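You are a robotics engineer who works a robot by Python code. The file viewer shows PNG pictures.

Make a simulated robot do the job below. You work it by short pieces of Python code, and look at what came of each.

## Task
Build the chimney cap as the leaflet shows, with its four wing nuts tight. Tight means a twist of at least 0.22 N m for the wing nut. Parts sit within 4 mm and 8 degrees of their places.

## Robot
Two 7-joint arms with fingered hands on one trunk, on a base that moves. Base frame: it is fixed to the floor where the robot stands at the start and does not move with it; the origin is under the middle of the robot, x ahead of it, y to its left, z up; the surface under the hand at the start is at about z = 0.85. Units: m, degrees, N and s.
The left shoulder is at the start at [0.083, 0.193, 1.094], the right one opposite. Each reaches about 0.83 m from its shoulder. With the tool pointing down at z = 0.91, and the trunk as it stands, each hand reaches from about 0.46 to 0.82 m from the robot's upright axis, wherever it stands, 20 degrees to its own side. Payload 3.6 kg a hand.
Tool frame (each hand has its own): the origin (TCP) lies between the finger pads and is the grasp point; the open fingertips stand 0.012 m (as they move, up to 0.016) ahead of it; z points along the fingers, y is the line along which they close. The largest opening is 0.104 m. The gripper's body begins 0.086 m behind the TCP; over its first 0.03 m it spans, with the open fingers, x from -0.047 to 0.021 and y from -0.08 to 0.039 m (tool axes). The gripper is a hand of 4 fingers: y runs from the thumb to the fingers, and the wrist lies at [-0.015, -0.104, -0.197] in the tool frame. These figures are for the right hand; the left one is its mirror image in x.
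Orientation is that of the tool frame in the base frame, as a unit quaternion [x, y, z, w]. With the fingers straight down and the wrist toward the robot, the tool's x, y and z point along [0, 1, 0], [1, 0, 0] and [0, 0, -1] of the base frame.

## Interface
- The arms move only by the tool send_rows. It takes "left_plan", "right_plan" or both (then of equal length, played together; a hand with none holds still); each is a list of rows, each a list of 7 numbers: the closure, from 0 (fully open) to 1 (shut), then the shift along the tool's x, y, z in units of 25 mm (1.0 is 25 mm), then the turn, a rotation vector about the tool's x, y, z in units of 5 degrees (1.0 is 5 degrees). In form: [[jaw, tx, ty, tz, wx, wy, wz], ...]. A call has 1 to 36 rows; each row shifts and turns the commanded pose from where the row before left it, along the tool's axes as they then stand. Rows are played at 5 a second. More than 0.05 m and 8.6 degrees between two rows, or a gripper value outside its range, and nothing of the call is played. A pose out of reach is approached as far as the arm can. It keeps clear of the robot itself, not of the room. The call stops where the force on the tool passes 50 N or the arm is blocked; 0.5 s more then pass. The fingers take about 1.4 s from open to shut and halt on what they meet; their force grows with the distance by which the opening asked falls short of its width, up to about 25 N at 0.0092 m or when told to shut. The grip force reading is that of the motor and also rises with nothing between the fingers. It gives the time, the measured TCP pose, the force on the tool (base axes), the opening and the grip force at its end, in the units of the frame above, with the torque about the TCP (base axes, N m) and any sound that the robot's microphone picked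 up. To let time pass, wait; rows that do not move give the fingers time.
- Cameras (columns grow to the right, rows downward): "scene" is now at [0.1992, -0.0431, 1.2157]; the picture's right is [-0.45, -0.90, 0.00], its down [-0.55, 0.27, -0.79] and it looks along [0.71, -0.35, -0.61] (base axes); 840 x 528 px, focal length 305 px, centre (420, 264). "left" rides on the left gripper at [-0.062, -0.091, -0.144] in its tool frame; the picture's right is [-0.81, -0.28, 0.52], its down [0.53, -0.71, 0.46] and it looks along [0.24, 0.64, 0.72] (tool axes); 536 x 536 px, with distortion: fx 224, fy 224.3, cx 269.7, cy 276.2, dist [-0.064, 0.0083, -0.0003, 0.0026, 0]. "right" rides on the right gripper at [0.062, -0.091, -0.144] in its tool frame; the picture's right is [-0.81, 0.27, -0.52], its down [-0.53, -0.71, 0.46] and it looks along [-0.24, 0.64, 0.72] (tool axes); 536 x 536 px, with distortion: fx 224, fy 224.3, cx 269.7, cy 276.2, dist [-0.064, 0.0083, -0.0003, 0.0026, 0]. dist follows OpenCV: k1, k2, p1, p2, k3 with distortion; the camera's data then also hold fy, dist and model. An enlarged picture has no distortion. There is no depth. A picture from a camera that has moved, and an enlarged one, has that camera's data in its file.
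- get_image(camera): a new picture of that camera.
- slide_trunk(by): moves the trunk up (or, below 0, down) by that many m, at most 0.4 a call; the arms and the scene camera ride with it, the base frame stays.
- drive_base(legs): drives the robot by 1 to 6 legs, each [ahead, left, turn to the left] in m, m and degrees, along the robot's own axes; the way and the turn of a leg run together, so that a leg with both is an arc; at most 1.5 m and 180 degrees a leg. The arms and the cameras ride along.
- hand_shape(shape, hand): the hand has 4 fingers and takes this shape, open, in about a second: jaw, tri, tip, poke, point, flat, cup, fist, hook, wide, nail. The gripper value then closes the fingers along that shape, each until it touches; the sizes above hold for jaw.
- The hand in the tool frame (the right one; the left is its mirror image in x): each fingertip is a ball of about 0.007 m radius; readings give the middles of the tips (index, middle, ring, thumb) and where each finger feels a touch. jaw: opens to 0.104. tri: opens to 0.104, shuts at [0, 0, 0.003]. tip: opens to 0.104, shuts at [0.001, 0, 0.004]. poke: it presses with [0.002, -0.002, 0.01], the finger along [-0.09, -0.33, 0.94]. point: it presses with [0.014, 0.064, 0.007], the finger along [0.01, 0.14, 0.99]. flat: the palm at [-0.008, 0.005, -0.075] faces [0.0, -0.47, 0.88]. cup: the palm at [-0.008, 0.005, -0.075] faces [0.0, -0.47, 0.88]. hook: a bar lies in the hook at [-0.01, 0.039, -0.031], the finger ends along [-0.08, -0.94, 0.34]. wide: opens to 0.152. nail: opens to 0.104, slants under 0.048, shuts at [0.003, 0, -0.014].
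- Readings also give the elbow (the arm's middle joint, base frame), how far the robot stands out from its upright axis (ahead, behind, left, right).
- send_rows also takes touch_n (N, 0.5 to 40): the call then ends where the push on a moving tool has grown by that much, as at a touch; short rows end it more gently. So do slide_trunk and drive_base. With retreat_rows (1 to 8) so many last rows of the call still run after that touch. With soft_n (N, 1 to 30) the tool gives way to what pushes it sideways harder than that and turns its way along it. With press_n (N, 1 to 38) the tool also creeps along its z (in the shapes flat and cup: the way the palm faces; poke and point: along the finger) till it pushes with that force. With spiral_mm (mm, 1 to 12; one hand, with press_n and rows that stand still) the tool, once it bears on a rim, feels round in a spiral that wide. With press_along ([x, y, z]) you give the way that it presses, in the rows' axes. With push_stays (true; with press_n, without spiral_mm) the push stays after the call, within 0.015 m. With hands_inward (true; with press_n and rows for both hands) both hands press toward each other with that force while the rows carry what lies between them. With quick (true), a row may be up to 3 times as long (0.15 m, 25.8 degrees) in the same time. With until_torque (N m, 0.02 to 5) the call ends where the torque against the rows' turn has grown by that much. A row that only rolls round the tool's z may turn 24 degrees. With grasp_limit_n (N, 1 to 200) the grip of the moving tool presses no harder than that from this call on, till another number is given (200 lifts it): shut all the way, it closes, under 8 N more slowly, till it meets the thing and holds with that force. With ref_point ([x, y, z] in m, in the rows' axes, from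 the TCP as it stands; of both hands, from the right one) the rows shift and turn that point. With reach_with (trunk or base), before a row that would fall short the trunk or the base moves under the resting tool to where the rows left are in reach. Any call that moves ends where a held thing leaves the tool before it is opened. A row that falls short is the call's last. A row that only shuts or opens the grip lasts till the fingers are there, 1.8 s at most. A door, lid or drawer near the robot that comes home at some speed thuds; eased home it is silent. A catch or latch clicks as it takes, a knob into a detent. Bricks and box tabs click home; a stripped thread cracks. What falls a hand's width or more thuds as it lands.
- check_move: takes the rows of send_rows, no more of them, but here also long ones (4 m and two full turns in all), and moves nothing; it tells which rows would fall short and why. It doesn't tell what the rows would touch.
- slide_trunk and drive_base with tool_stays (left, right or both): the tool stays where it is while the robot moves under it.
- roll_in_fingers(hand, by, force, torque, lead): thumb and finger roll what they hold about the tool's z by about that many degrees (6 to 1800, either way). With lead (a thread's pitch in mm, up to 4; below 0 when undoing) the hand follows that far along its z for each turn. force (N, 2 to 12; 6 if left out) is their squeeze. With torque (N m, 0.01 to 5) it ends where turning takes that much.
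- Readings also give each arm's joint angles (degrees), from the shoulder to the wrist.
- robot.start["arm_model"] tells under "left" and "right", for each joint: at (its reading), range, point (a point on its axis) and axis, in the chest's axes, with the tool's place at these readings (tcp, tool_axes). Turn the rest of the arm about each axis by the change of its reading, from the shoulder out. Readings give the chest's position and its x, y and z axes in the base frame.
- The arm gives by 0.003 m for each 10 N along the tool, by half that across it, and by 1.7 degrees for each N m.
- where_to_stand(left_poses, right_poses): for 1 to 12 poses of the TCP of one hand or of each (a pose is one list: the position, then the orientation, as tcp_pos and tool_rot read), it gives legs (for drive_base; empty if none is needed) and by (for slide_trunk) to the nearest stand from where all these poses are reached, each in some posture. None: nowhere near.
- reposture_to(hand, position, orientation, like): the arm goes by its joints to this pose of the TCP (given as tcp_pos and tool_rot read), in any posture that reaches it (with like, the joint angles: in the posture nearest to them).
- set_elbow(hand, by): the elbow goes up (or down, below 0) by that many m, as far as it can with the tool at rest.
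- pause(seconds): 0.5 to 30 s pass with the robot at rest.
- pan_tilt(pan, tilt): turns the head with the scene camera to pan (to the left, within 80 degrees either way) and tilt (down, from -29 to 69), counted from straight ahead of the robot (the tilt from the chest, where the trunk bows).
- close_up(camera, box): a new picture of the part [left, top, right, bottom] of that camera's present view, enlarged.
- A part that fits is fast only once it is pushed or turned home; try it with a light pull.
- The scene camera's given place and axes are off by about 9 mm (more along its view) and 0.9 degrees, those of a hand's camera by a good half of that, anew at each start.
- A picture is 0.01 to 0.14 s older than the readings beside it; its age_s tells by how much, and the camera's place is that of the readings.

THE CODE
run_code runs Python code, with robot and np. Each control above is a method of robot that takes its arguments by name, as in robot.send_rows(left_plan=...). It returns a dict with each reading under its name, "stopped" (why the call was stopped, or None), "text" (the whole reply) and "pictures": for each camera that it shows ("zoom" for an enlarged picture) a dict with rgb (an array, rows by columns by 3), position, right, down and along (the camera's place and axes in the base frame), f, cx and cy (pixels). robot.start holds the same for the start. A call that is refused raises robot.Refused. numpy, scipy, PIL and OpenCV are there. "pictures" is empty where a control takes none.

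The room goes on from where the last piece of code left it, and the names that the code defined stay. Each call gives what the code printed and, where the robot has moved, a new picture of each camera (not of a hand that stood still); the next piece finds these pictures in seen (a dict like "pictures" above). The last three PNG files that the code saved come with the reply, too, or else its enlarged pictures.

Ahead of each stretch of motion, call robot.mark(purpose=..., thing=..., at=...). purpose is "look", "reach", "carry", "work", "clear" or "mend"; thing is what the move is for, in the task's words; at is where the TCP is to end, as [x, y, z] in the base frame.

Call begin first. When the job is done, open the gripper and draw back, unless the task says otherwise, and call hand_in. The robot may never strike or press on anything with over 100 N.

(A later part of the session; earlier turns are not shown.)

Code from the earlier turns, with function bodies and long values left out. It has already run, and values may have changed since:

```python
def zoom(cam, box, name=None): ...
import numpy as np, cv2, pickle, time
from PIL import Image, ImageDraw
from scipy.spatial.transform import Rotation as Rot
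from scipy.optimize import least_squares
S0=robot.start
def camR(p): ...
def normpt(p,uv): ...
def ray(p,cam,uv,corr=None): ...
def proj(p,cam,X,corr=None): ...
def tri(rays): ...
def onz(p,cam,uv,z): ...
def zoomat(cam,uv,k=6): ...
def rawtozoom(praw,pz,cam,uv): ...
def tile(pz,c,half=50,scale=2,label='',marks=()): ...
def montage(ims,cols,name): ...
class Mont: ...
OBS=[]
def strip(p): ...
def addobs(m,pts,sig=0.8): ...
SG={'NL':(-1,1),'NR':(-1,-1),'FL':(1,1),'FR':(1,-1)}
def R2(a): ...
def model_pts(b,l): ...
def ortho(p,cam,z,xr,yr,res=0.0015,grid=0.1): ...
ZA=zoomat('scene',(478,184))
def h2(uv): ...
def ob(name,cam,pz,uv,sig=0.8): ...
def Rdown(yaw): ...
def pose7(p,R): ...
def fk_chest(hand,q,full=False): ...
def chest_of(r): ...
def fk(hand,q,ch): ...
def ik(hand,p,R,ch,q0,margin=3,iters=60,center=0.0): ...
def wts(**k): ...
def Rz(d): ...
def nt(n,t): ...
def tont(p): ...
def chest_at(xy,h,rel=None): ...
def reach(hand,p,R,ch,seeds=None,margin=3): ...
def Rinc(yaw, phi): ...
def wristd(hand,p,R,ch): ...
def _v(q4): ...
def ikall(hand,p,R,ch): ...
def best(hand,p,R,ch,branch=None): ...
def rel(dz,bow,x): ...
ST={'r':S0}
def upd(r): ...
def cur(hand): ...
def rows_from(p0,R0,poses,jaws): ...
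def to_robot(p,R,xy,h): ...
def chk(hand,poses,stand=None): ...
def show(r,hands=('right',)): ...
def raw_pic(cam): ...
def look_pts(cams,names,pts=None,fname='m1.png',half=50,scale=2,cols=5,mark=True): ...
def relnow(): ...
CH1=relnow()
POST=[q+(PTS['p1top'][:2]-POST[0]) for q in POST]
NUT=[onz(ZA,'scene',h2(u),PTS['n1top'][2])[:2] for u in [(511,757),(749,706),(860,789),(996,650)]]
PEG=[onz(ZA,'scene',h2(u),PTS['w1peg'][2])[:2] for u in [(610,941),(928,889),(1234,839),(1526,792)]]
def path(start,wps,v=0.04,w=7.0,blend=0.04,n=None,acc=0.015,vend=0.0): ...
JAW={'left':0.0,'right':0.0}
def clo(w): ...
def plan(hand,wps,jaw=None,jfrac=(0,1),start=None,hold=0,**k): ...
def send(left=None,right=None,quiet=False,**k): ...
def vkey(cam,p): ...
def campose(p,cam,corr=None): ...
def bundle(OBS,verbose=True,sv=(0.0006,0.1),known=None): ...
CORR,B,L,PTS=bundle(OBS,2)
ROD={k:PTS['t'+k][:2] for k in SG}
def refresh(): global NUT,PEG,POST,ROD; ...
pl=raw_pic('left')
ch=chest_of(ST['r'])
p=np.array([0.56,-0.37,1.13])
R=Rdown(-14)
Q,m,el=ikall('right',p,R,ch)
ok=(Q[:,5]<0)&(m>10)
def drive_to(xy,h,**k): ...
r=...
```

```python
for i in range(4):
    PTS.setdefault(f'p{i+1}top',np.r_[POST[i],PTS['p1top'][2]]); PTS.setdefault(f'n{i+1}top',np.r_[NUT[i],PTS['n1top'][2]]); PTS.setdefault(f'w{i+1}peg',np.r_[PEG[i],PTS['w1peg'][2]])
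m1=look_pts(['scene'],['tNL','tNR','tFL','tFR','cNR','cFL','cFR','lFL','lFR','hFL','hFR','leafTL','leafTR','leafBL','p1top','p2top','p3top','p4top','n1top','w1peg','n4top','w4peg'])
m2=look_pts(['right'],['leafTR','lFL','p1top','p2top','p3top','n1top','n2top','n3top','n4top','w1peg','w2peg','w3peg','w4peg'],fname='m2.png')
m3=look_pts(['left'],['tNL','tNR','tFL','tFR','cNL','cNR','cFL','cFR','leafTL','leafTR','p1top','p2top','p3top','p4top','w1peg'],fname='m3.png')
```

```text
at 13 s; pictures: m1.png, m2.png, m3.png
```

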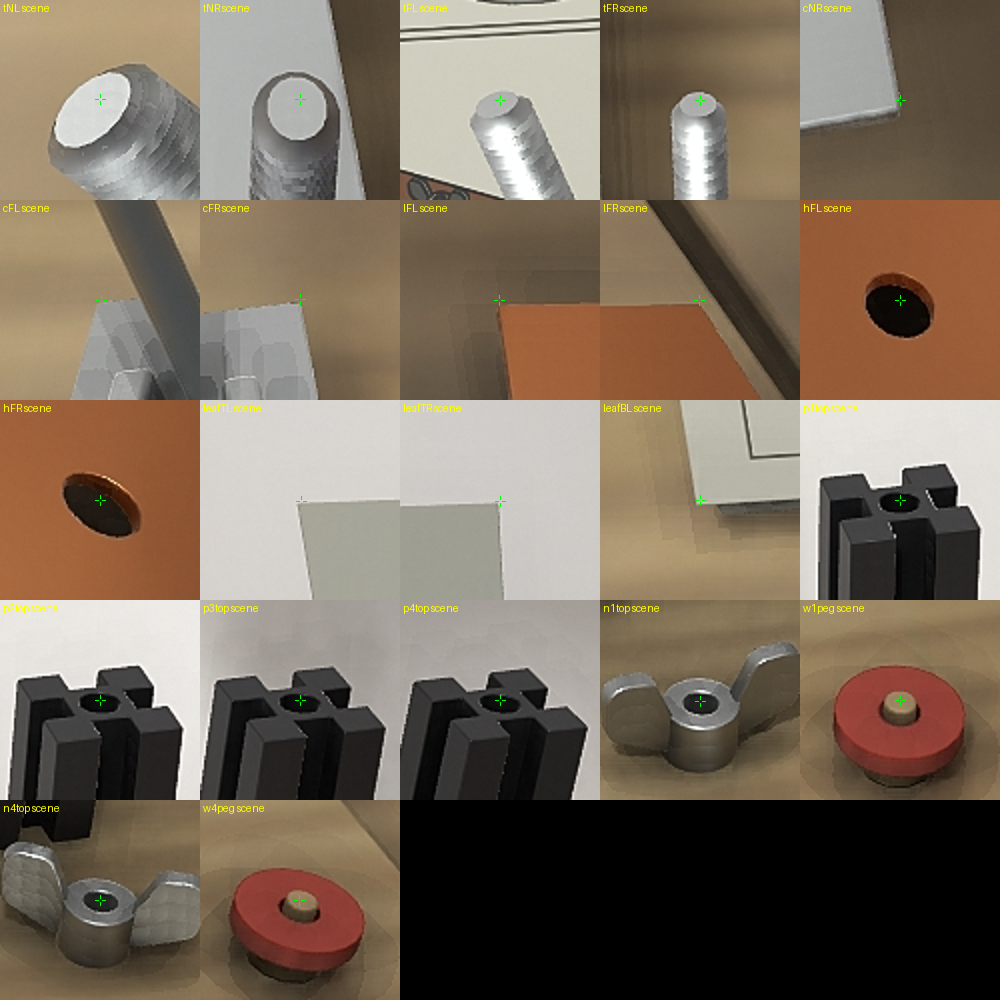

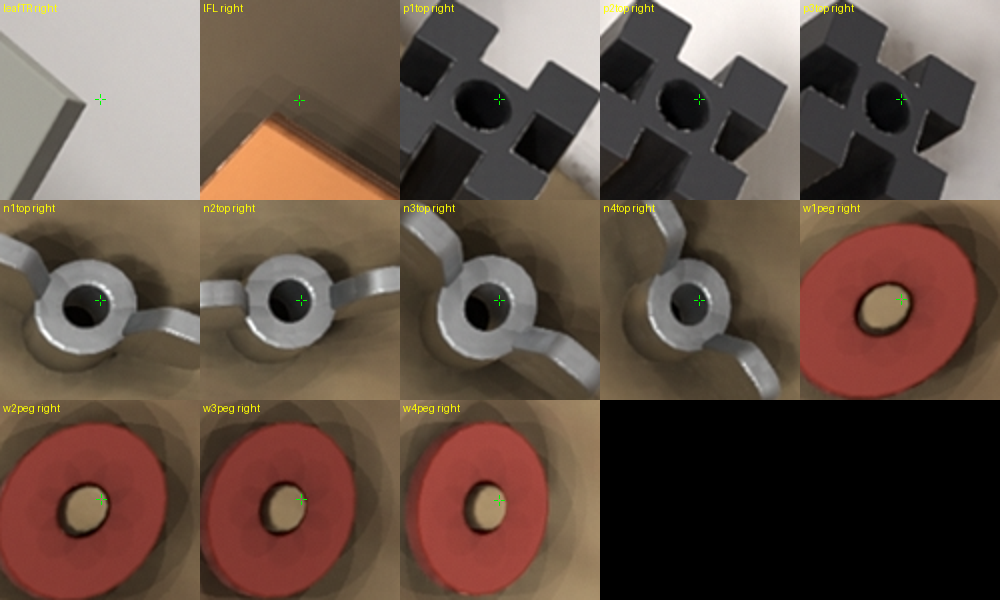

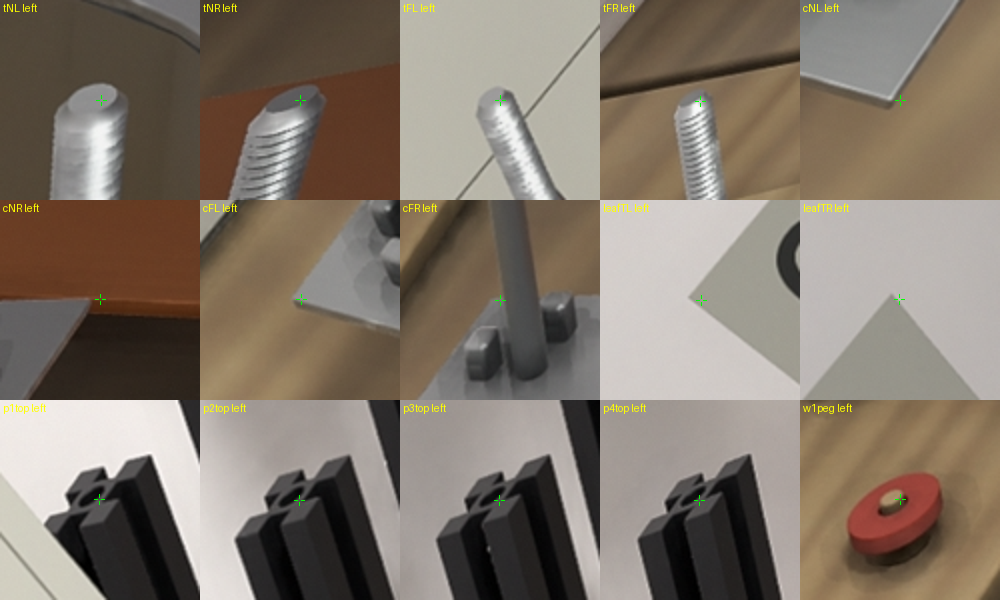

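```python
addobs(m1,[(92,109),(297,108),(496,104),(698,104),(899,107),(98,303),(299,302),(498,304),(699,304),(900,304),(102,505),(298,503),(498,503),(699,504),(899,502),(99,702),(299,702),(499,703),(701,703),(899,701),(100,902),(301,901)])
addobs(m2,[(271,116),(483,104),(685,105),(887,107),(86,304),(288,301),(488,306),(690,305),(886,305),(86,508),(287,508),(490,507)])
addobs(m3,[(92,97),(292,99),(495,96),(694,99),(891,101),(93,298),(293,297),(689,297),(892,294),(96,495),(296,497),(496,497),(696,497),(892,498)])
for i,c in enumerate([(677,97),(970,65),(1252,34)]): ob(f'p{i+2}top','scene',ZA,h2(c))
for i,c in enumerate([(749,706),(860,789),(996,650)]): ob(f'n{i+2}top','scene',ZA,h2(c))
for i,c in enumerate([(928,889),(1234,839),(1526,792)]): ob(f'w{i+2}peg','scene',ZA,h2(c))
CORR,B,L,PTS=bundle(OBS,2)
for k in sorted(PTS):
    if k[0] in 'tpnw': print(k,PTS[k])
```

```text
rms px 0.69 [('lNL', 'left', 3.4)]
scene [-0.2 -1.4 10.9] [-0.22 -0.46  0.35] sd [1.2 1.6 1.9] [0.06 0.09 0.08]
left [-2.2 -2.3  3.1] [-0.4   0.25  0.67] sd [1.3 1.2 1.8] [0.08 0.07 0.09]
right [-0.3  0.   4.2] [-0.25  0.14 -0.04] sd [1.4 1.3 2. ] [0.08 0.08 0.08]
   scene [ 0.1992 -0.0431  1.2157] [-0.1 -0.   0.1] [-0.01 -0.   -0.  ]
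   right [ 0.2777 -0.2581  1.2843] [ 0.1 -0.  -0. ] [-0.04  0.02 -0.03]
   left [0.5043 0.0025 1.3212] [-0.5  0.2  0.1] [-0.08 -0.07  0.07]
   scene [ 0.1723 -0.0431  1.3209] [ 0.   0.  -0.2] [ 0.01 -0.    0.01]
   right [ 0.3927 -0.2626  1.2727] [-0.4  0.1 -0.1] [-0.   -0.05  0.05]
   left [0.3123 0.3186 1.2747] [-0.1 -0.5 -0.3] [0.06 0.02 0.01]
   scene [ 0.3158 -0.1664  1.3194] [ 0.1 -0.1  0.1] [-0.01 -0.01  0.01]
   right [ 0.649  -0.3826  1.2731] [ 0.3 -0.1  0.2] [ 0.01  0.05 -0.03]
   left [0.4234 0.2055 1.2753] [0.4 0.1 0.3] [-0.02  0.07 -0.02]
B [ 0.5371 -0.1505 -0.2369  0.1904  0.2299  0.9156  1.0571] -13.573288402548922 [1.1 1.  1.6 0.3 0.4 2.1 2. ]
L [ 0.3918 -0.417  -0.3638  0.2643  0.8815] -20.845683930183213
n1top [ 0.786  -0.4125  0.872 ]
n2top [ 0.7832 -0.468   0.8719]
n3top [ 0.7414 -0.467   0.8719]
n4top [ 0.7814 -0.5301  0.8718]
p1bNL [ 0.8373 -0.397   0.861 ]
p1bNR [ 0.8331 -0.4202  0.8609]
p1top [ 0.8461 -0.41    0.981 ]
p2bNL [ 0.8271 -0.462   0.8603]
p2top [ 0.8354 -0.4743  0.981 ]
p3top [ 0.8248 -0.5383  0.9811]
p4top [ 0.8144 -0.6026  0.981 ]
tFL [ 0.652  -0.0803  1.0571]
tFR [ 0.6073 -0.2654  1.0571]
tNL [ 0.4669 -0.0357  1.0571]
tNR [ 0.4222 -0.2207  1.0571]
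w1peg [ 0.708  -0.3871  0.8744]
w2peg [ 0.6972 -0.4512  0.8746]
w3peg [ 0.6865 -0.5153  0.8746]
w4peg [ 0.676  -0.5796  0.8744]
at 13 s; pictures: none, as the robot has not moved
```

```python
ps=raw_pic('scene'); print('back edge n',[tont(onz(ps,'scene',u,0.853)) for u in [(556,246),(640,244)]],tont(PTS['p4top']))
PY=-9.35
def tcp_for(obj,R,off): return np.array(obj)-R@np.array(off)
def post_grasp(i): 
    R=Rdown(PY); return tcp_for(PTS[f'p{i}top'],R,(-0.001,-0.0005,-0.020)),R
g,R=post_grasp(4)
robot.mark(purpose='reach',thing='post',at=list(map(float,g)))
rp=plan('right',[(g+[0,0,0.075],R),(g,R)],jaw=clo(0.045),jfrac=(0,0.5),blend=0.03,acc=0.01,hold=1)
print(len(rp),robot.check_move(right_plan=rp)['text'].split('\n')[0])
r=send(right=rp); print(g,r['right_fingertips'])
```

```text
back edge n [array([ 0.9998, -0.4735]), array([ 0.9888, -0.6988])] [ 0.955  -0.3381]
12 every row is in reach
stopped: None clock 15.1 base [0.1401, -0.1368, 4.7] chest [0.187, -0.1345, 1.2027]
right p [0.8138, -0.6006, 0.961] yaw -9.3 z [ 0.  0. -1.] F [-0.3, 0.3, 0.2] T [0.0, 0.0, 0.04] w 0.0456 grip 0.1 q [96.0, 58.2, -59.6, 54.7, 68.6, -57.9, 8.6]
[ 0.815  -0.6017  0.961 ] [[0.0094, 0.0299, 0.0042], [-0.009, 0.0287, 0.0034], [-0.0255, -0.0071, -0.0545], [0.0001, -0.0314, 0.0032]]
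at 15 s; pictures: scene, right
```

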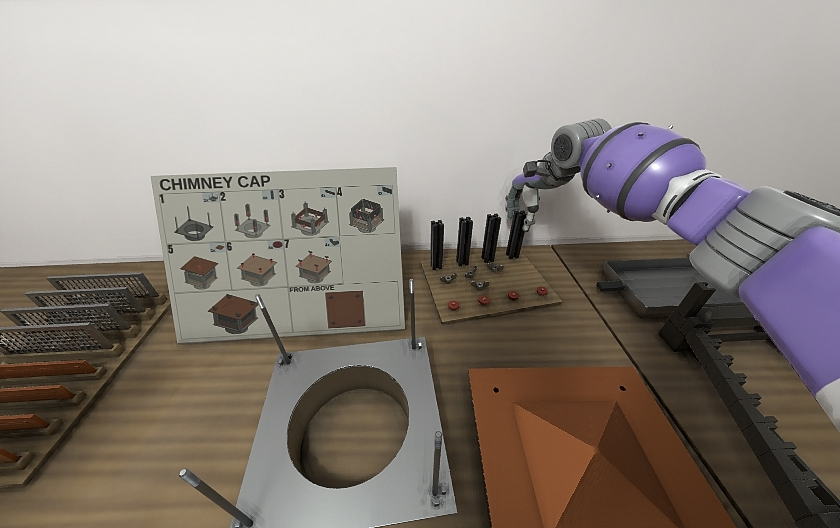

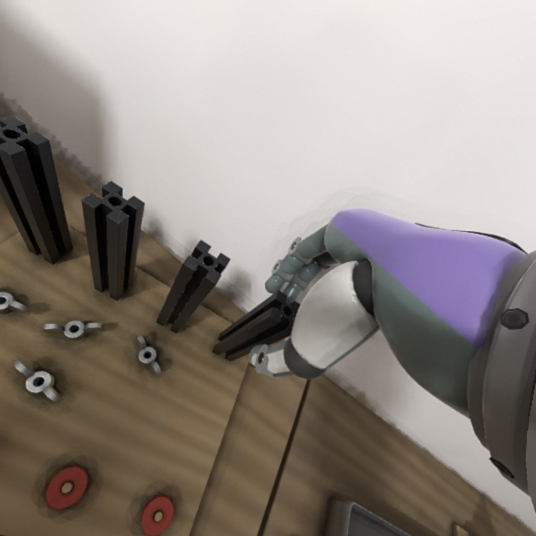

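```python
m1=look_pts(['right'],['p1top','p2top','p3top','n2top','n3top','n4top','w3peg','w4peg'],half=80,scale=1,cols=4)
zoom('right',[200,250,340,390],'z2.png'); zoom('scene',[465,175,605,263],'z3.png')
```

```text
at 15 s; pictures: m1.png, z2.png, z3.png
```

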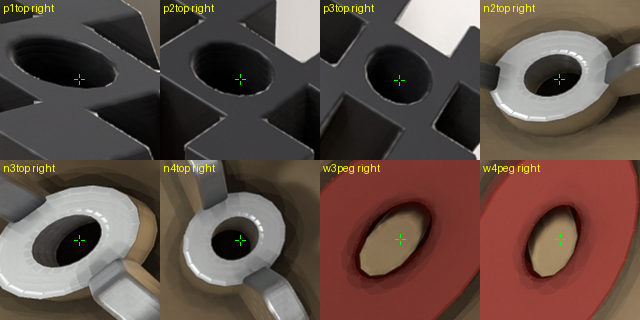

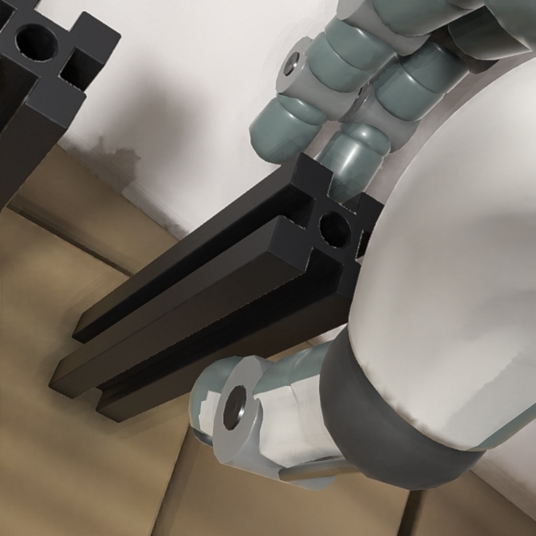

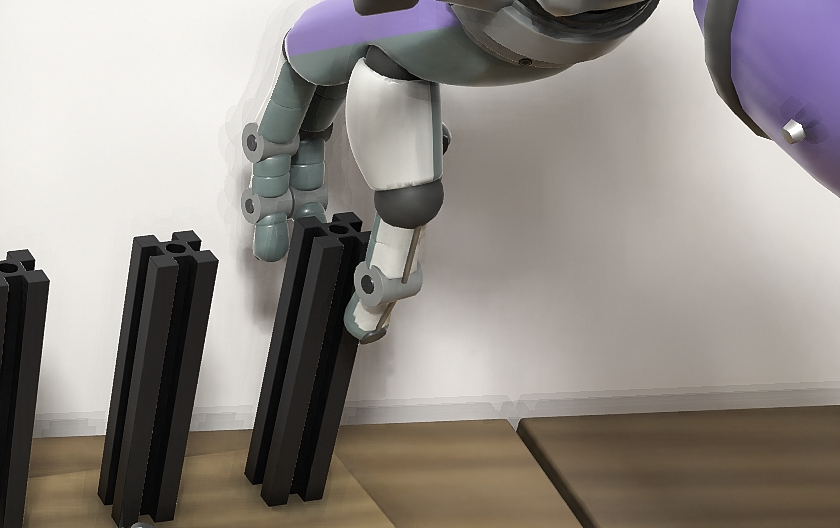

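```python
addobs(m1,[(63,63),(232,68),(398,73),(553,75),(67,241),(234,239),(393,242),(553,241)],sig=1.2)
pz=zoom('right',[200,250,340,390]); ob('p4top','right',pz,(334,229))
CORR,B,L,PTS=bundle(OBS,2)
p,R=cur('right'); print('post in tool',R.T@(PTS['p4top']-p))
for k in ['p1top','p4top','tFR']: print(k,PTS[k])
```

```text
rms px 0.69 [('lNL', 'left', 3.4)]
scene [-0.6 -1.6 11.2] [-0.22 -0.46  0.35] sd [1.1 1.6 1.8] [0.06 0.08 0.07]
left [-2.3 -2.5  3.4] [-0.4   0.24  0.67] sd [1.3 1.1 1.8] [0.07 0.07 0.08]
right [-0.7 -0.3  4.5] [-0.27  0.14 -0.07] sd [1.3 1.2 1.9] [0.07 0.07 0.07]
   scene [ 0.1992 -0.0431  1.2157] [-0.1 -0.1  0.1] [-0.01 -0.   -0.  ]
   right [ 0.2777 -0.2581  1.2843] [ 0.2 -0.2 -0.1] [-0.01  0.01 -0.  ]
   left [0.5043 0.0025 1.3212] [-0.5  0.3  0. ] [-0.09 -0.07  0.08]
   scene [ 0.1723 -0.0431  1.3209] [ 0.   0.  -0.1] [ 0.01 -0.    0.01]
   right [ 0.3927 -0.2626  1.2727] [-0.3  0.1 -0.3] [ 0.02 -0.05  0.08]
   left [0.3123 0.3186 1.2747] [-0.1 -0.6 -0.2] [0.06 0.02 0.01]
   scene [ 0.3158 -0.1664  1.3194] [0.1 0.  0.1] [-0.01 -0.01  0.01]
   right [ 0.649  -0.3826  1.2731] [ 0.2 -0.2 -0. ] [ 0.01  0.02 -0.02]
   left [0.4234 0.2055 1.2753] [0.4 0.1 0.3] [-0.02  0.07 -0.02]
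   right [ 0.7341 -0.5239  1.1064] [-0.2  0.4  0.5] [-0.05  0.04 -0.06]
B [ 0.5373 -0.1503 -0.2368  0.1902  0.2297  0.916   1.0573] -13.566850352863725 [1.1 1.  1.2 0.2 0.3 2.1 2. ]
L [ 0.3921 -0.4165 -0.3637  0.264   0.8819] -20.83939858152443
post in tool [-0.001   0.0005 -0.0204]
p1top [ 0.8459 -0.4094  0.9814]
p4top [ 0.8141 -0.6017  0.9814]
tFR [ 0.6074 -0.265   1.0573]
at 15 s; pictures: 223_zoom.png
```

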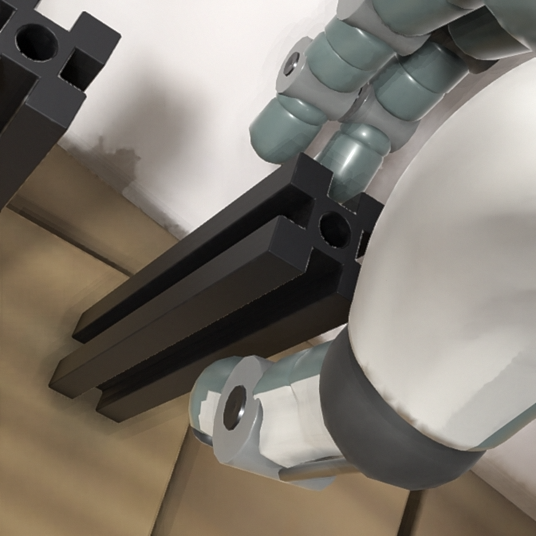

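```python
def still(j,n=1): return [[float(j),0,0,0,0,0,0] for _ in range(n)]
r=send(right=still(0.68)+still(0.76)+still(1.0,2),grasp_limit_n=15); print(r['text'])
pz=zoom('right',[200,250,340,390],'z2.png')
```

```text
stopped: None clock 17.2 base [0.1401, -0.1368, 4.7] chest [0.187, -0.1345, 1.2028]
right p [0.8135, -0.5993, 0.9623] yaw -9.3 z [ 0.  0. -1.] F [0.6, 0.2, 1.1] T [0.0, 0.0, 0.02] w 0.0194 grip 10.2 q [96.0, 58.2, -59.5, 54.7, 68.6, -57.9, 8.6]
   left_mean force : [0.13, 0.01, -0.12]
   right_mean force : [0.02, 0.07, -0.05]
   right_touch : [[0.0079, 0.0109, 0.0044], [-0.0095, 0.0103, 0.0024], None, [0.0003, -0.0117, 0.0016]]
clock: 17.2
left_tcp_pos: [0.534, 0.1945, 1.1305]
left_tool_rot: [0.906, 0.423, 0.001, 0.001]
left_ft_force: [-0.5, -0.2, 1.3]
left_mean force: [0.13, 0.01, -0.12]
left_torque: [-0.01, -0.02, -0.02]
left_width: 0.1036
left_finger_force: 0.1
left_shape: jaw
left_fingertips: [[-0.0064, 0.0585, 0.0028], [0.0111, 0.0593, 0.0039], [0.0283, 0.0597, -0.0002], [-0.0004, -0.059, 0.0021]]
left_joint angles: [84.0, 79.8, -27.6, 114.6, 104.9, -83.7, -9.4]
left_elbow: [0.2339, 0.3704, 1.1797]
right_tcp_pos: [0.8135, -0.5993, 0.9623]
right_tool_rot: [0.762, 0.647, 0.0, 0.0]
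right_ft_force: [0.6, 0.2, 1.1]
right_mean force: [0.02, 0.07, -0.05]
right_torque: [0.0, 0.0, 0.02]
right_width: 0.0194
right_finger_force: 10.2
right_shape: tri
right_fingertips: [[0.0078, 0.0154, 0.0044], [-0.0091, 0.0148, 0.0026], [-0.025, -0.0065, -0.0626], [0.0008, -0.0131, 0.0027]]
right_touch: [[0.0079, 0.0109, 0.0044], [-0.0095, 0.0103, 0.0024], -, [0.0003, -0.0117, 0.0016]]
right_joint angles: [96.0, 58.2, -59.5, 54.7, 68.6, -57.9, 8.6]
right_elbow: [0.4195, -0.5588, 1.1445]
right joints allow a turn about the tool's z of: [70.0, -30.0]
trunk travel left (down, up): [-0.426, 0.11]
robot x, y, heading: [0.1401, -0.1368, 4.7]
stands out: [0.685, 0.26, 0.567, 0.57]
chest position: [0.187, -0.1345, 1.2028]
chest axes: [[0.8955, 0.0779, -0.4382], [-0.0866, 0.9962, 0.0], [0.4365, 0.038, 0.8989]]
head pan, tilt: [-26.5, 37.5]
at 17 s; pictures: scene, right, z2.png
```

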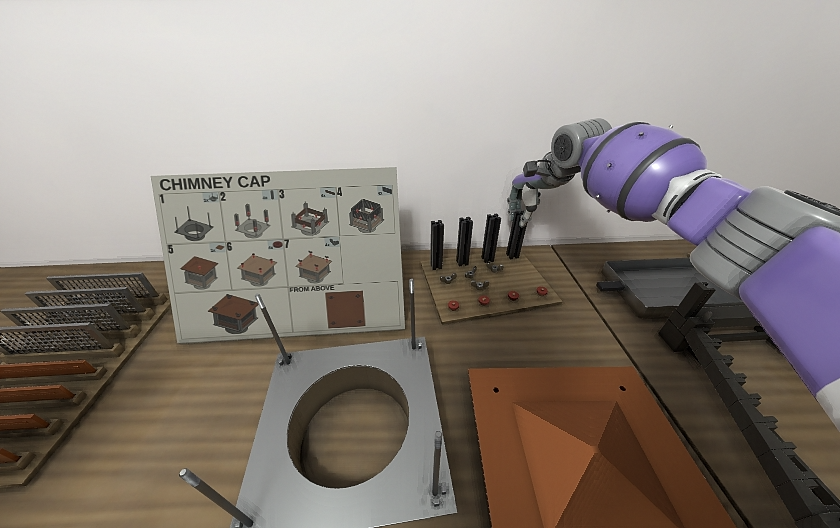

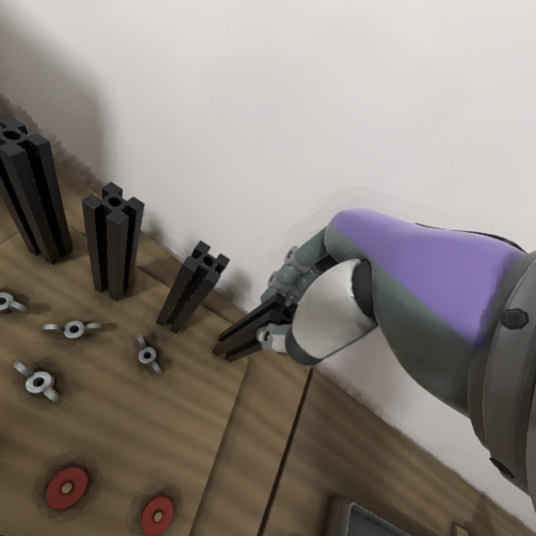

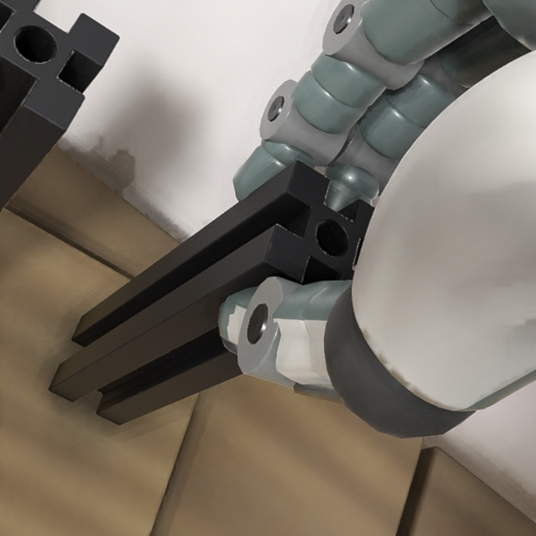

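```python
BY=float(np.degrees(B[2]))
p,R=cur('right'); Rb=Rdown(BY)
t=tcp_for(PTS['tFR']+[0,0,0.008],Rb,(-0.001,-0.0003,0.0996))
robot.mark(purpose='carry',thing='post',at=list(map(float,t-[0,0,0.149])))
rp=plan('right',[(p+[-0.003,0,0.07],R),((0.72,-0.50,1.16),R),(t+[0.015,-0.03,0.015],Rb),(t,Rb)],blend=[0.035,0.08,0.02,0],acc=0.01,v=0.035,hold=2)
print(len(rp),robot.check_move(right_plan=rp)['text'].split('\n')[0])
r=send(right=rp); print(t,r['right_fingertips'])
pz=zoom('right',[190,270,330,410],'z2.png')
ps=zoom('scene',[340,130,480,310],'z3.png')
```

```text
21 every row is in reach
stopped: None clock 21.5 base [0.1401, -0.1368, 4.7] chest [0.1858, -0.1361, 1.2043]
right p [0.6084, -0.2672, 1.1634] yaw -13.4 z [-0.002 -0.001 -1.   ] F [-0.5, -0.2, -1.0] T [-0.01, -0.03, 0.0] w 0.016 grip 15.1 q [136.2, 50.2, -78.8, 123.6, 78.1, -105.3, 86.2]
   left_mean force : [0.18, -0.26, 0.06]
   right_mean force : [0.21, 0.53, -0.97]
   right_touch : [[0.0076, 0.0107, 0.0036], [-0.0092, 0.0099, 0.0023], None, [0.0001, -0.0117, 0.002]]
[ 0.6079 -0.2641  1.1649] [[0.0076, 0.0145, 0.0037], [-0.0091, 0.0145, 0.0031], [-0.0252, -0.0039, -0.0652], [0.001, -0.0142, 0.0025]]
at 22 s; pictures: scene, right, z2.png, z3.png
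```

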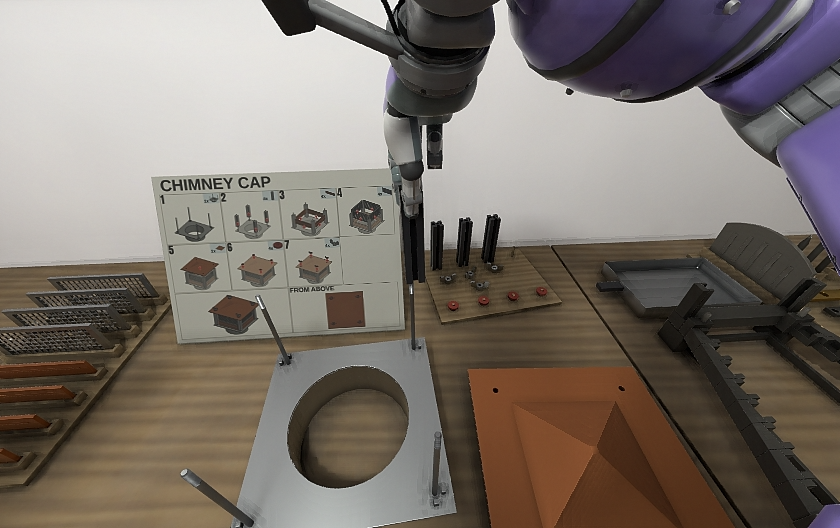

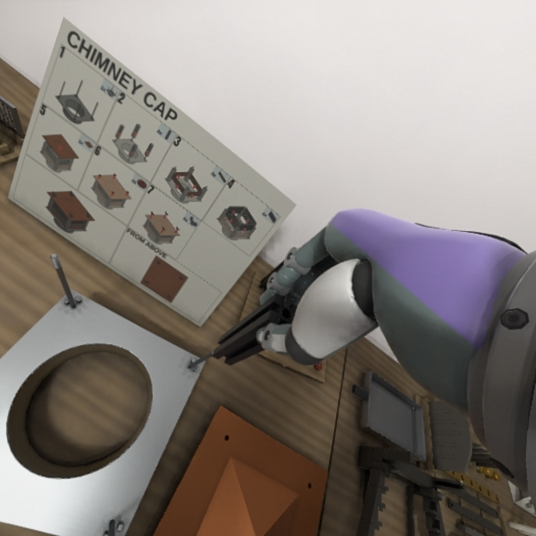

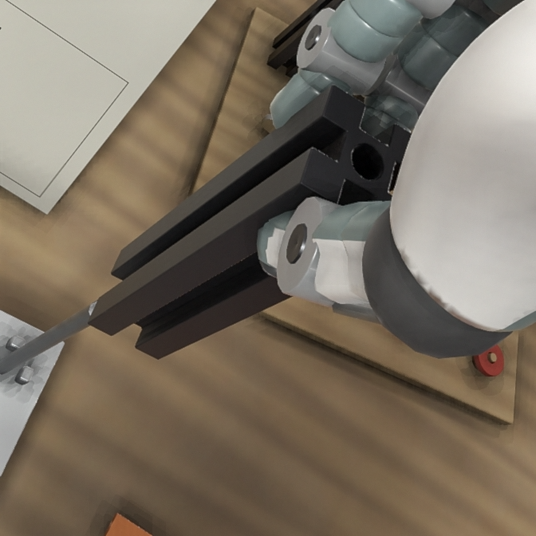

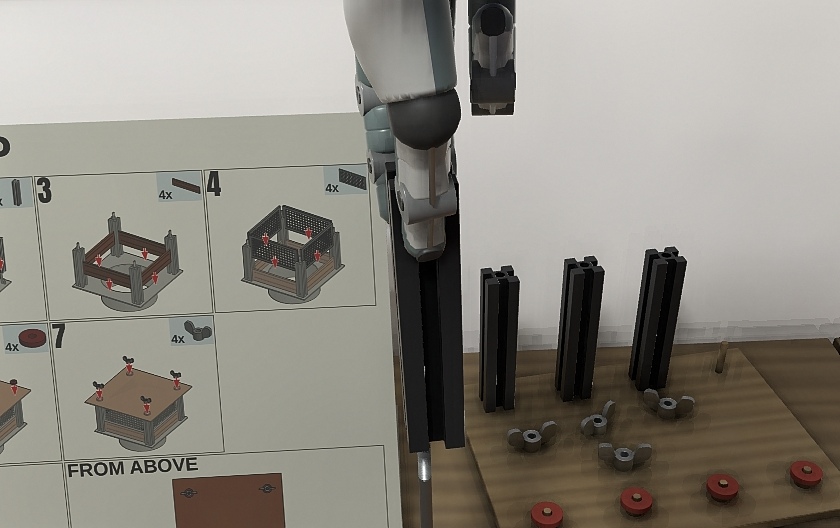

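```python
def view(cam,X,k=6):
    pr=raw_pic(cam); return zoomat(cam,proj(pr,cam,X),k)
def draw(pz,cam,segs=(),pts=(),crop=None,scale=1,label=None,col=(0,255,0),gain=1.0):
    a=pz['rgb']
    if gain!=1: a=(255*(a/255.)**(1/gain)).astype(np.uint8)
    im=Image.fromarray(a); x0=y0=0
    if crop is not None:
        c=proj(pz,cam,crop[0]); x0=int(c[0])-crop[1]; y0=int(c[1])-crop[1]; im=im.crop((x0,y0,x0+2*crop[1],y0+2*crop[1]))
    if scale!=1: im=im.resize((int(im.size[0]*scale),int(im.size[1]*scale)),Image.BICUBIC)
    d=ImageDraw.Draw(im); f=lambda X:tuple((proj(pz,cam,X)-[x0,y0]+0.5)*scale-0.5)
    for a,b in segs: d.line([f(a),f(b)],fill=col)
    for X in pts:
        u,v=f(X); d.line([u-6,v,u-2,v],fill=(255,0,255));d.line([u+2,v,u+6,v],fill=(255,0,255));d.line([u,v-6,u,v-2],fill=(255,0,255));d.line([u,v+2,u,v+6],fill=(255,0,255))
    if label: d.text((3,2),label,fill=(255,255,0))
    return im,(x0,y0,scale)
class Views(Mont):
    def addv(s,label,cam,pz,centre,segs=(),pts=(),gain=1.0):
        im,off=draw(pz,cam,segs,pts,(centre,s.half),s.scale,label+' '+cam,gain=gain); s.items.append((label,cam,pz,off,im))
A=0.012
def post_pts(o,R):
    d={}
    for nm,z in (('b',0),('t',-0.12)):
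        for sx in (1,-1):
            for sy in (1,-1): d[nm+'+-'[sx<0]+'+-'[sy<0]]=o+R@np.array([sx*A,sy*A,z])
        d[nm+'0']=o+R@np.array([0,0,z])
    return d
def post_views(k,o=None,R=None,cams=('scene','right','left'),name='m1.png'):
    p,Rt=cur('right')
    if o is None: o=p+Rt@np.array([-0.001,-0.0003,0.0996]); R=Rt
    d=post_pts(o,R); m=Views(110,1.5,3)
    for lab,c in (('b',o),('t',d['t0'])):
        for cam in cams:
            m.addv(lab,cam,view(cam,c),c,pts=list(d.values())+[PTS['t'+k]],gain=1.6)
    m.save(name); return m
m=post_views('FR')
```

```text
at 22 s; pictures: m1.png
```

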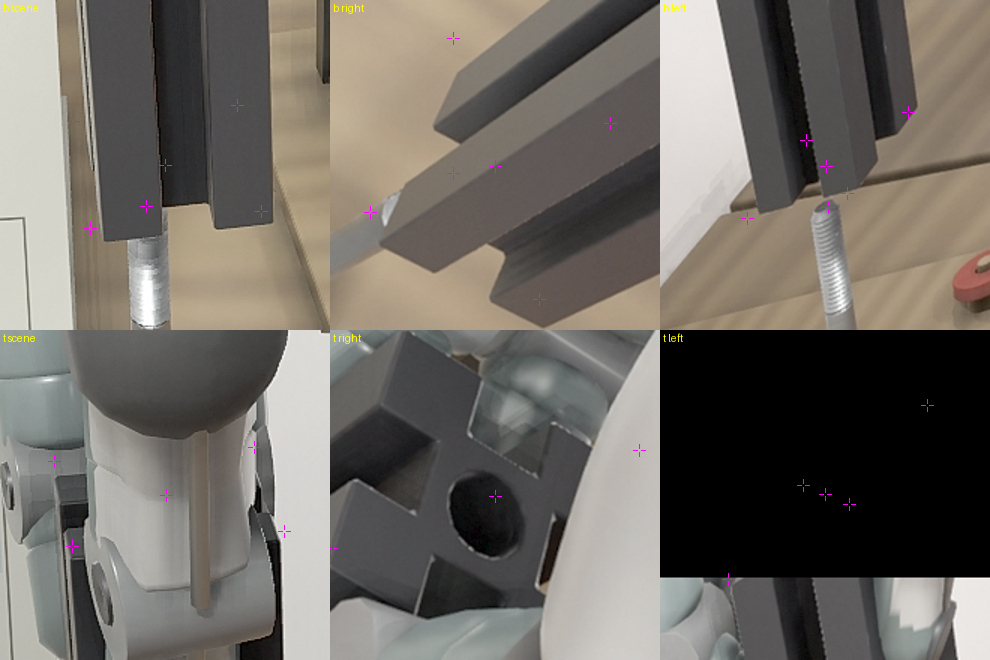

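```python
def picks(m,lst): 
    out=[]
    for nm,(X,Y) in lst:
        label,cam,pz,uv=m.pick(X,Y); out.append((nm,cam,strip(pz),uv))
    return out
def fit_obj(local,obs,o0,R0,prior=(0.004,3.0),sv=(0.0007,0.1),sig=1.0,lines=None,verbose=True):
    """local: name->point in the object's axes; other names are landmarks in PTS, 'rodXX' a rod's axis; lines: name->(a,b) in the object's axes"""
    lines=lines or {}
    views=[]
    for o in obs:
        k=vkey(o[1],o[2])
        if k not in views: views.append(k)
    def f(x,raw=False):
        o_=o0+x[:3]; R=R0@Rot.from_rotvec(x[3:6]).as_matrix(); r=[]
        for nm,cam,pz,uv in obs:
            i=views.index(vkey(cam,pz)); c={cam:CORR[cam]+x[6+6*i:12+6*i]}
            if nm in lines or nm.startswith('rod'):
                if nm in lines: a,b=[o_+R@np.array(q) for q in lines[nm]]
                else: a=PTS['t'+nm[3:]]; b=a-[0,0,0.1]
                ua,ub=proj(pz,cam,a,c),proj(pz,cam,b,c); d=(ub-ua)/np.linalg.norm(ub-ua); e=uv-ua
                r.append([d[0]*e[1]-d[1]*e[0],0])
            else:
                X=o_+R@np.array(local[nm]) if nm in local else PTS[nm]
                r.append(proj(pz,cam,X,c)-uv)
        if raw: return np.array(r)
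        return np.r_[np.ravel(r)/sig,x[:3]/prior[0],x[3:6]/np.radians(prior[1]),x[6:]/np.tile(np.r_[[sv[0]]*3,[np.radians(sv[1])]*3],len(views))]
    s=least_squares(f,np.zeros(6+6*len(views)),x_scale=1e-3,loss='soft_l1',f_scale=2); x=s.x
    sd=np.sqrt(np.diag(np.linalg.inv(s.jac.T@s.jac)))
    o_=o0+x[:3]; R=R0@Rot.from_rotvec(x[3:6]).as_matrix()
    if verbose:
        print('res',' '.join(f'{o[0]}/{o[1][0]}:{np.linalg.norm(e):.1f}' for o,e in zip(obs,f(x,True))))
        print('origin',o_,'sd mm',np.round(sd[:3]*1000,1),'yaw %.2f'%np.degrees(np.arctan2(R[1,1],R[0,1])),'z axis deg',np.round(np.degrees(R[:2,2]),2),'sd',np.round(np.degrees(sd[3:6]),2))
    return o_,R
PL=post_pts(np.zeros(3),np.eye(3))
p,Rt=cur('right')
obs=picks(m,[('b+-',(104,241)),('b--',(273,223)),('rodFR',(149,290)),('b++',(433,127)),('b+-',(380,242)),('b--',(541,327)),('rodFR',(350,236)),('b++',(758,214)),('b--',(917,108)),('tFR',(824,205)),('t0',(485,514)),('t+-',(73,542))])
o,R=fit_obj(PL,obs,p+Rt@np.array([-0.001,-0.0003,0.0996]),Rt)
print('foot - tip',o-PTS['tFR'],'in tool',Rt.T@(o-p))
m=post_views('FR',o,R)
```

```text
res b+-/s:1.2 b--/s:2.4 rodFR/s:0.5 b++/r:39.4 b+-/r:8.1 b--/r:0.5 rodFR/r:1.0 b++/l:1.8 b--/l:2.1 tFR/l:0.9 t0/r:0.6 t+-/s:1.9
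origin [ 0.6047 -0.2688  1.0628] sd mm [0.4 0.4 0.5] yaw -11.90 z axis deg [-1.35 -0.32] sd [0.21 0.12 0.81]
foot - tip [-0.0027 -0.0038  0.0055] in tool [-0.0022 -0.0031  0.1006]
at 22 s; pictures: m1.png
```

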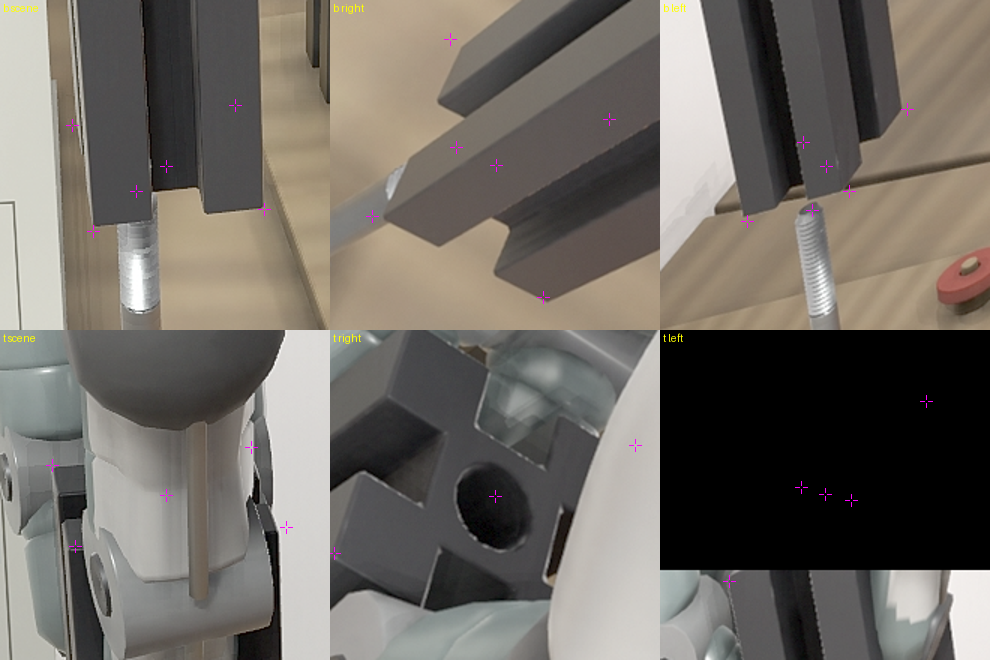

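```python
A=0.0115; PL=post_pts(np.zeros(3),np.eye(3))
obs=picks(m,[('b+-',(94,225)),('b--',(263,208)),('rodFR',(139,280)),('b++',(462,47)),('b+-',(384,217)),('b--',(548,300)),('rodFR',(352,228)),('b++',(747,216)),('b--',(901,110)),('tFR',(809,208)),('t0',(491,506))])
o,R=fit_obj(PL,obs,o,R)
print('foot - tip',o-PTS['tFR'],'in tool',Rt.T@(o-p))
print('fk',fk('right',ST['r']['right_joint angles'],chest_of(ST['r']))[0],p)
```

```text
res b+-/s:1.0 b--/s:2.4 rodFR/s:0.8 b++/r:1.7 b+-/r:0.4 b--/r:0.7 rodFR/r:3.0 b++/l:0.7 b--/l:0.3 tFR/l:1.2 t0/r:0.1
origin [ 0.6054 -0.269   1.0631] sd mm [0.4 0.4 0.4] yaw -13.44 z axis deg [-0.92 -1.06] sd [0.19 0.15 0.42]
foot - tip [-0.002  -0.004   0.0057] in tool [-0.0023 -0.0024  0.1003]
fk [ 0.6092 -0.2684  1.1645] [ 0.6084 -0.2672  1.1634]
at 22 s; pictures: none, as the robot has not moved
```

```python
def meas(hand):
    r=ST['r']; return np.array(r[hand+'_tcp_pos'],float),Rot.from_quat(r[hand+'_tool_rot']).as_matrix()
CMD={h:meas(h) for h in ('left','right')}
def cur(hand): return CMD[hand]
def resync(hands=('left','right')):
    for h in hands: CMD[h]=meas(h)
def integ(st,rows):
    p,R=st
    for a in rows: p=p+R@np.array(a[1:4])*0.025; R=R@Rot.from_rotvec(np.radians(np.array(a[4:7])*5)).as_matrix()
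    return p,R
def send(left=None,right=None,quiet=False,**k):
    n=max(len(left or []),len(right or [])); r=None
    for a in (left,right):
        if a: a+= [[a[-1][0],0,0,0,0,0,0]]*(n-len(a))
    for i in range(0,n,36):
        kw={h+'_plan':a[i:i+36] for h,a in (('left',left),('right',right)) if a}
        r=upd(robot.send_rows(**kw,**k))
        for h,a in (('left',left),('right',right)):
            if not a: continue
            JAW[h]=a[i:i+36][-1][0]; p,R=integ(CMD[h],a[i:i+36]); pm,Rm=meas(h)
            if r.get('stopped') or any(q in k for q in ('press_n','soft_n','ref_point')) or np.linalg.norm(p-pm)>0.005: CMD[h]=(pm,Rm)
            else: CMD[h]=(p+0.25*(pm-p),R@Rot.from_rotvec(0.25*Rot.from_matrix(R.T@Rm).as_rotvec()).as_matrix())
        if r.get('stopped'): break
    if not quiet:
        hs=[h for h,a in (('left',left),('right',right)) if a]; show(r,hs)
        for kk in r:
            if kk.startswith(('left','right')) and not kk.startswith(tuple(hs)): continue
            if kk not in S0 and 'allow' not in kk: print('  ',kk,':',r[kk])
    return r
def retarget(hand,o,R,o1,R1):
    """tool pose that takes a held thing from (o,R) to (o1,R1)"""
    p,Rt=cur(hand); D=R1@R.T; return np.array(o1)+D@(p-o),D@Rt
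robot.mark(purpose='work',thing='post',at=[0.607,-0.265,1.017])
T1=retarget('right',o,R,PTS['tFR']+[0,0,0.003],Rdown(BY))
T2=(T1[0]-[0,0,0.022],T1[1])
rp=plan('right',[T1],v=0.004,w=1,acc=0.004)+still(1.0)
rp+=plan('right',[T2],start=T1,v=0.003,acc=0.003)
r=send(right=rp+still(1,2),touch_n=3); print(T2[0])
ps=zoom('scene',[340,220,480,308],'z3.png')
```

```text
stopped: None clock 24.8 base [0.1401, -0.1368, 4.7] chest [0.1857, -0.1335, 1.205]
right p [0.6102, -0.2655, 1.1391] yaw -13.9 z [ 0.015  0.02  -1.   ] F [0.1, 0.5, -0.6] T [0.0, 0.01, 0.0] w 0.016 grip 14.8 q [135.8, 51.8, -83.0, 126.8, 75.5, -101.3, 89.7]
   right_mean force : [0.36, -0.02, -1.02]
   right_touch : [[0.0079, 0.0093, 0.0041], [-0.009, 0.0099, 0.0032], None, [-0.0007, -0.0117, 0.0011]]
[ 0.6088 -0.2651  1.1387]
at 25 s; pictures: scene, right, z3.png
```

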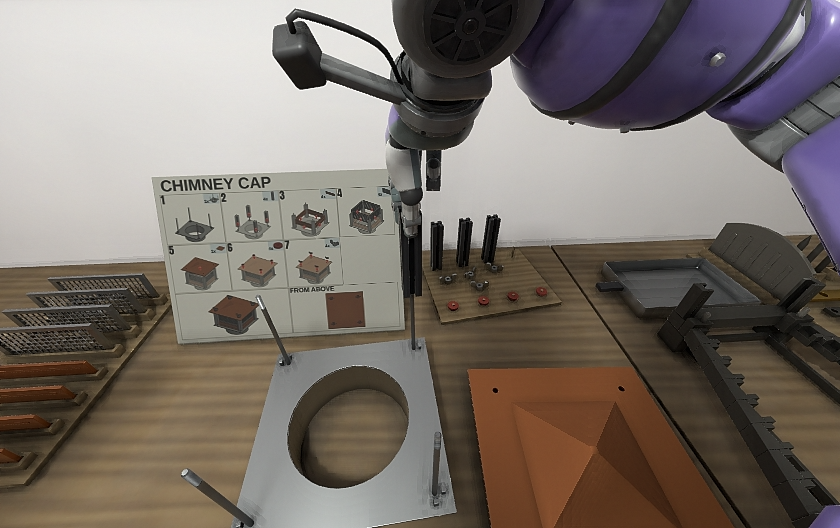

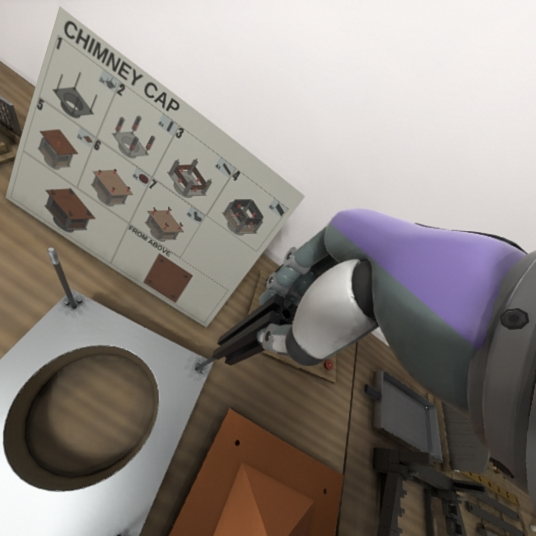

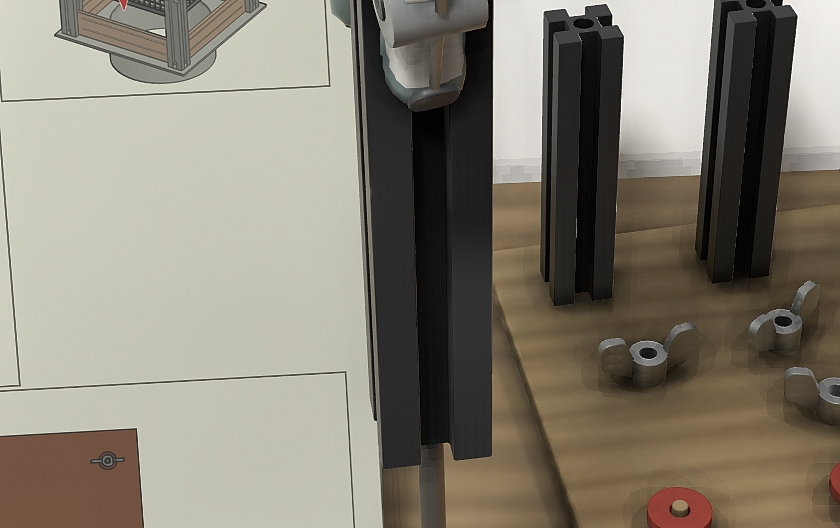

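```python
p,Rt=cur('right'); zseat=T2[0][2]-(PTS['tFR'][2]-0.019-B[5]); print('seat z',zseat)
rp=plan('right',[(np.r_[T2[0][:2],zseat+0.012],Rt)],v=0.005,acc=0.005,vend=0.003)
rp+=plan('right',[(np.r_[T2[0][:2],zseat-0.004],Rt)],start=(np.r_[T2[0][:2],zseat+0.012],Rt),v=0.002,acc=0.01)
print(len(rp)); r=send(right=rp,touch_n=3)
ps=zoom('scene',[345,275,485,363],'z3.png'); pz=zoom('right',[170,290,290,410],'z2.png')
```

```text
seat z 1.0163696460040343
32
stopped: stopped in row 3 (right hand): the force on the tool changed by as much as was asked; the commanded pose now lies on the row's line, as far along as the tool got clock 25.9 base [0.1401, -0.1368, 4.7] chest [0.1856, -0.1335, 1.205]
right p [0.6103, -0.2644, 1.1366] yaw -13.9 z [ 0.015  0.02  -1.   ] F [0.5, 0.8, -1.2] T [-0.01, -0.03, -0.03] w 0.0157 grip 15.1 q [135.3, 51.8, -83.0, 126.8, 75.1, -101.2, 89.8]
   right_touch : [[0.0077, 0.0093, 0.0039], [-0.0097, 0.0096, 0.0036], None, [-0.0004, -0.0119, 0.0025]]
   stopped in row 3 (right hand) : the force on the tool changed by as much as was asked; the commanded pose now lies on the row's line, as far along as the tool got
at 26 s; pictures: scene, z3.png, z2.png
```

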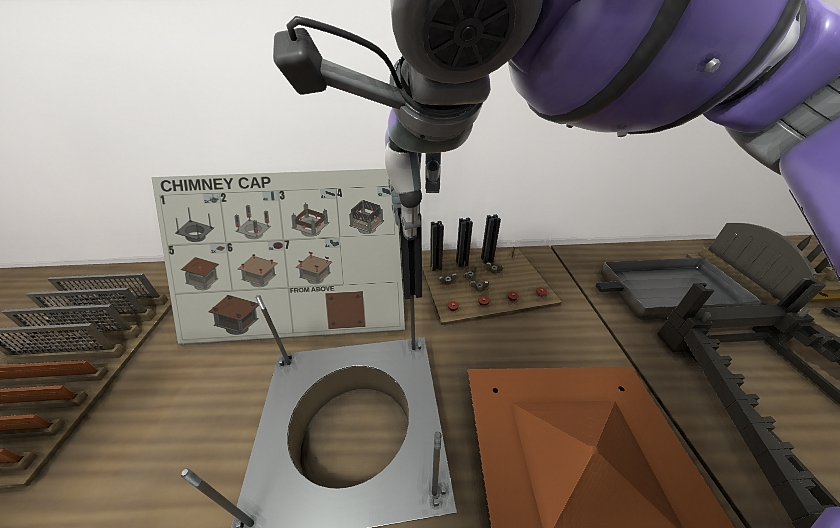

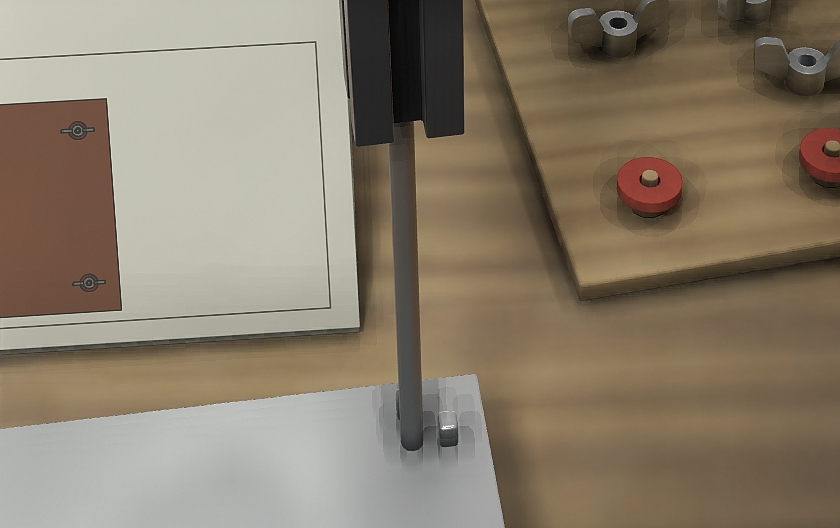

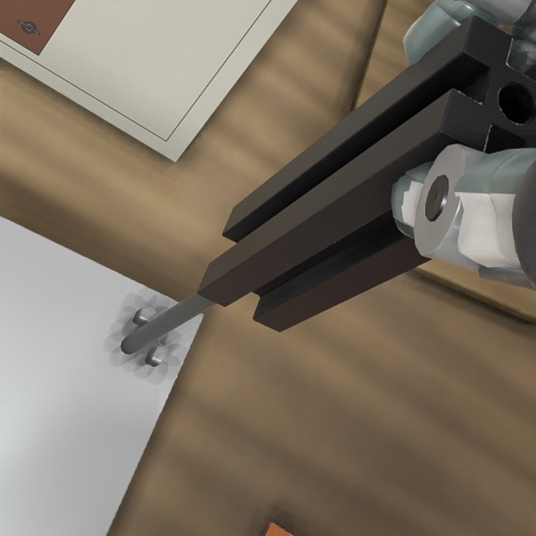

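```python
def descend(hand,z,touch=5,slow=0.012,over=0.004,xy=None,**k):
    p,Rt=cur(hand); xy=p[:2] if xy is None else xy; rows=[]; st=(p,Rt)
    if p[2]>z+slow+0.003:
        a=(np.r_[xy,z+slow],Rt); rows+=plan(hand,[a],v=0.005,acc=0.004,vend=0.003); st=a
    rows+=plan(hand,[(np.r_[xy,z-over],Rt)],start=st,v=0.002,acc=0.01)
    return send(**{hand:rows},touch_n=touch,**k)
r=descend('right',zseat)
ps=zoom('scene',[345,275,485,363],'z3.png'); pz=zoom('right',[170,290,290,410],'z2.png')
```

```text
stopped: stopped in row 3 (right hand): the force on the tool changed by as much as was asked; the commanded pose now lies on the row's line, as far along as the tool got clock 26.9 base [0.1401, -0.1368, 4.7] chest [0.1856, -0.1335, 1.205]
right p [0.6091, -0.2631, 1.1379] yaw -13.9 z [ 0.015  0.02  -1.   ] F [0.1, -0.5, -1.7] T [0.0, -0.03, -0.01] w 0.0157 grip 15.1 q [135.1, 51.7, -82.7, 127.0, 75.1, -101.4, 90.0]
   right_touch : [[0.0069, 0.009, 0.0037], [-0.0089, 0.0084, 0.0031], None, [-0.0001, -0.0121, 0.002]]
   stopped in row 3 (right hand) : the force on the tool changed by as much as was asked; the commanded pose now lies on the row's line, as far along as the tool got
at 27 s; pictures: scene, z3.png, z2.png
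```

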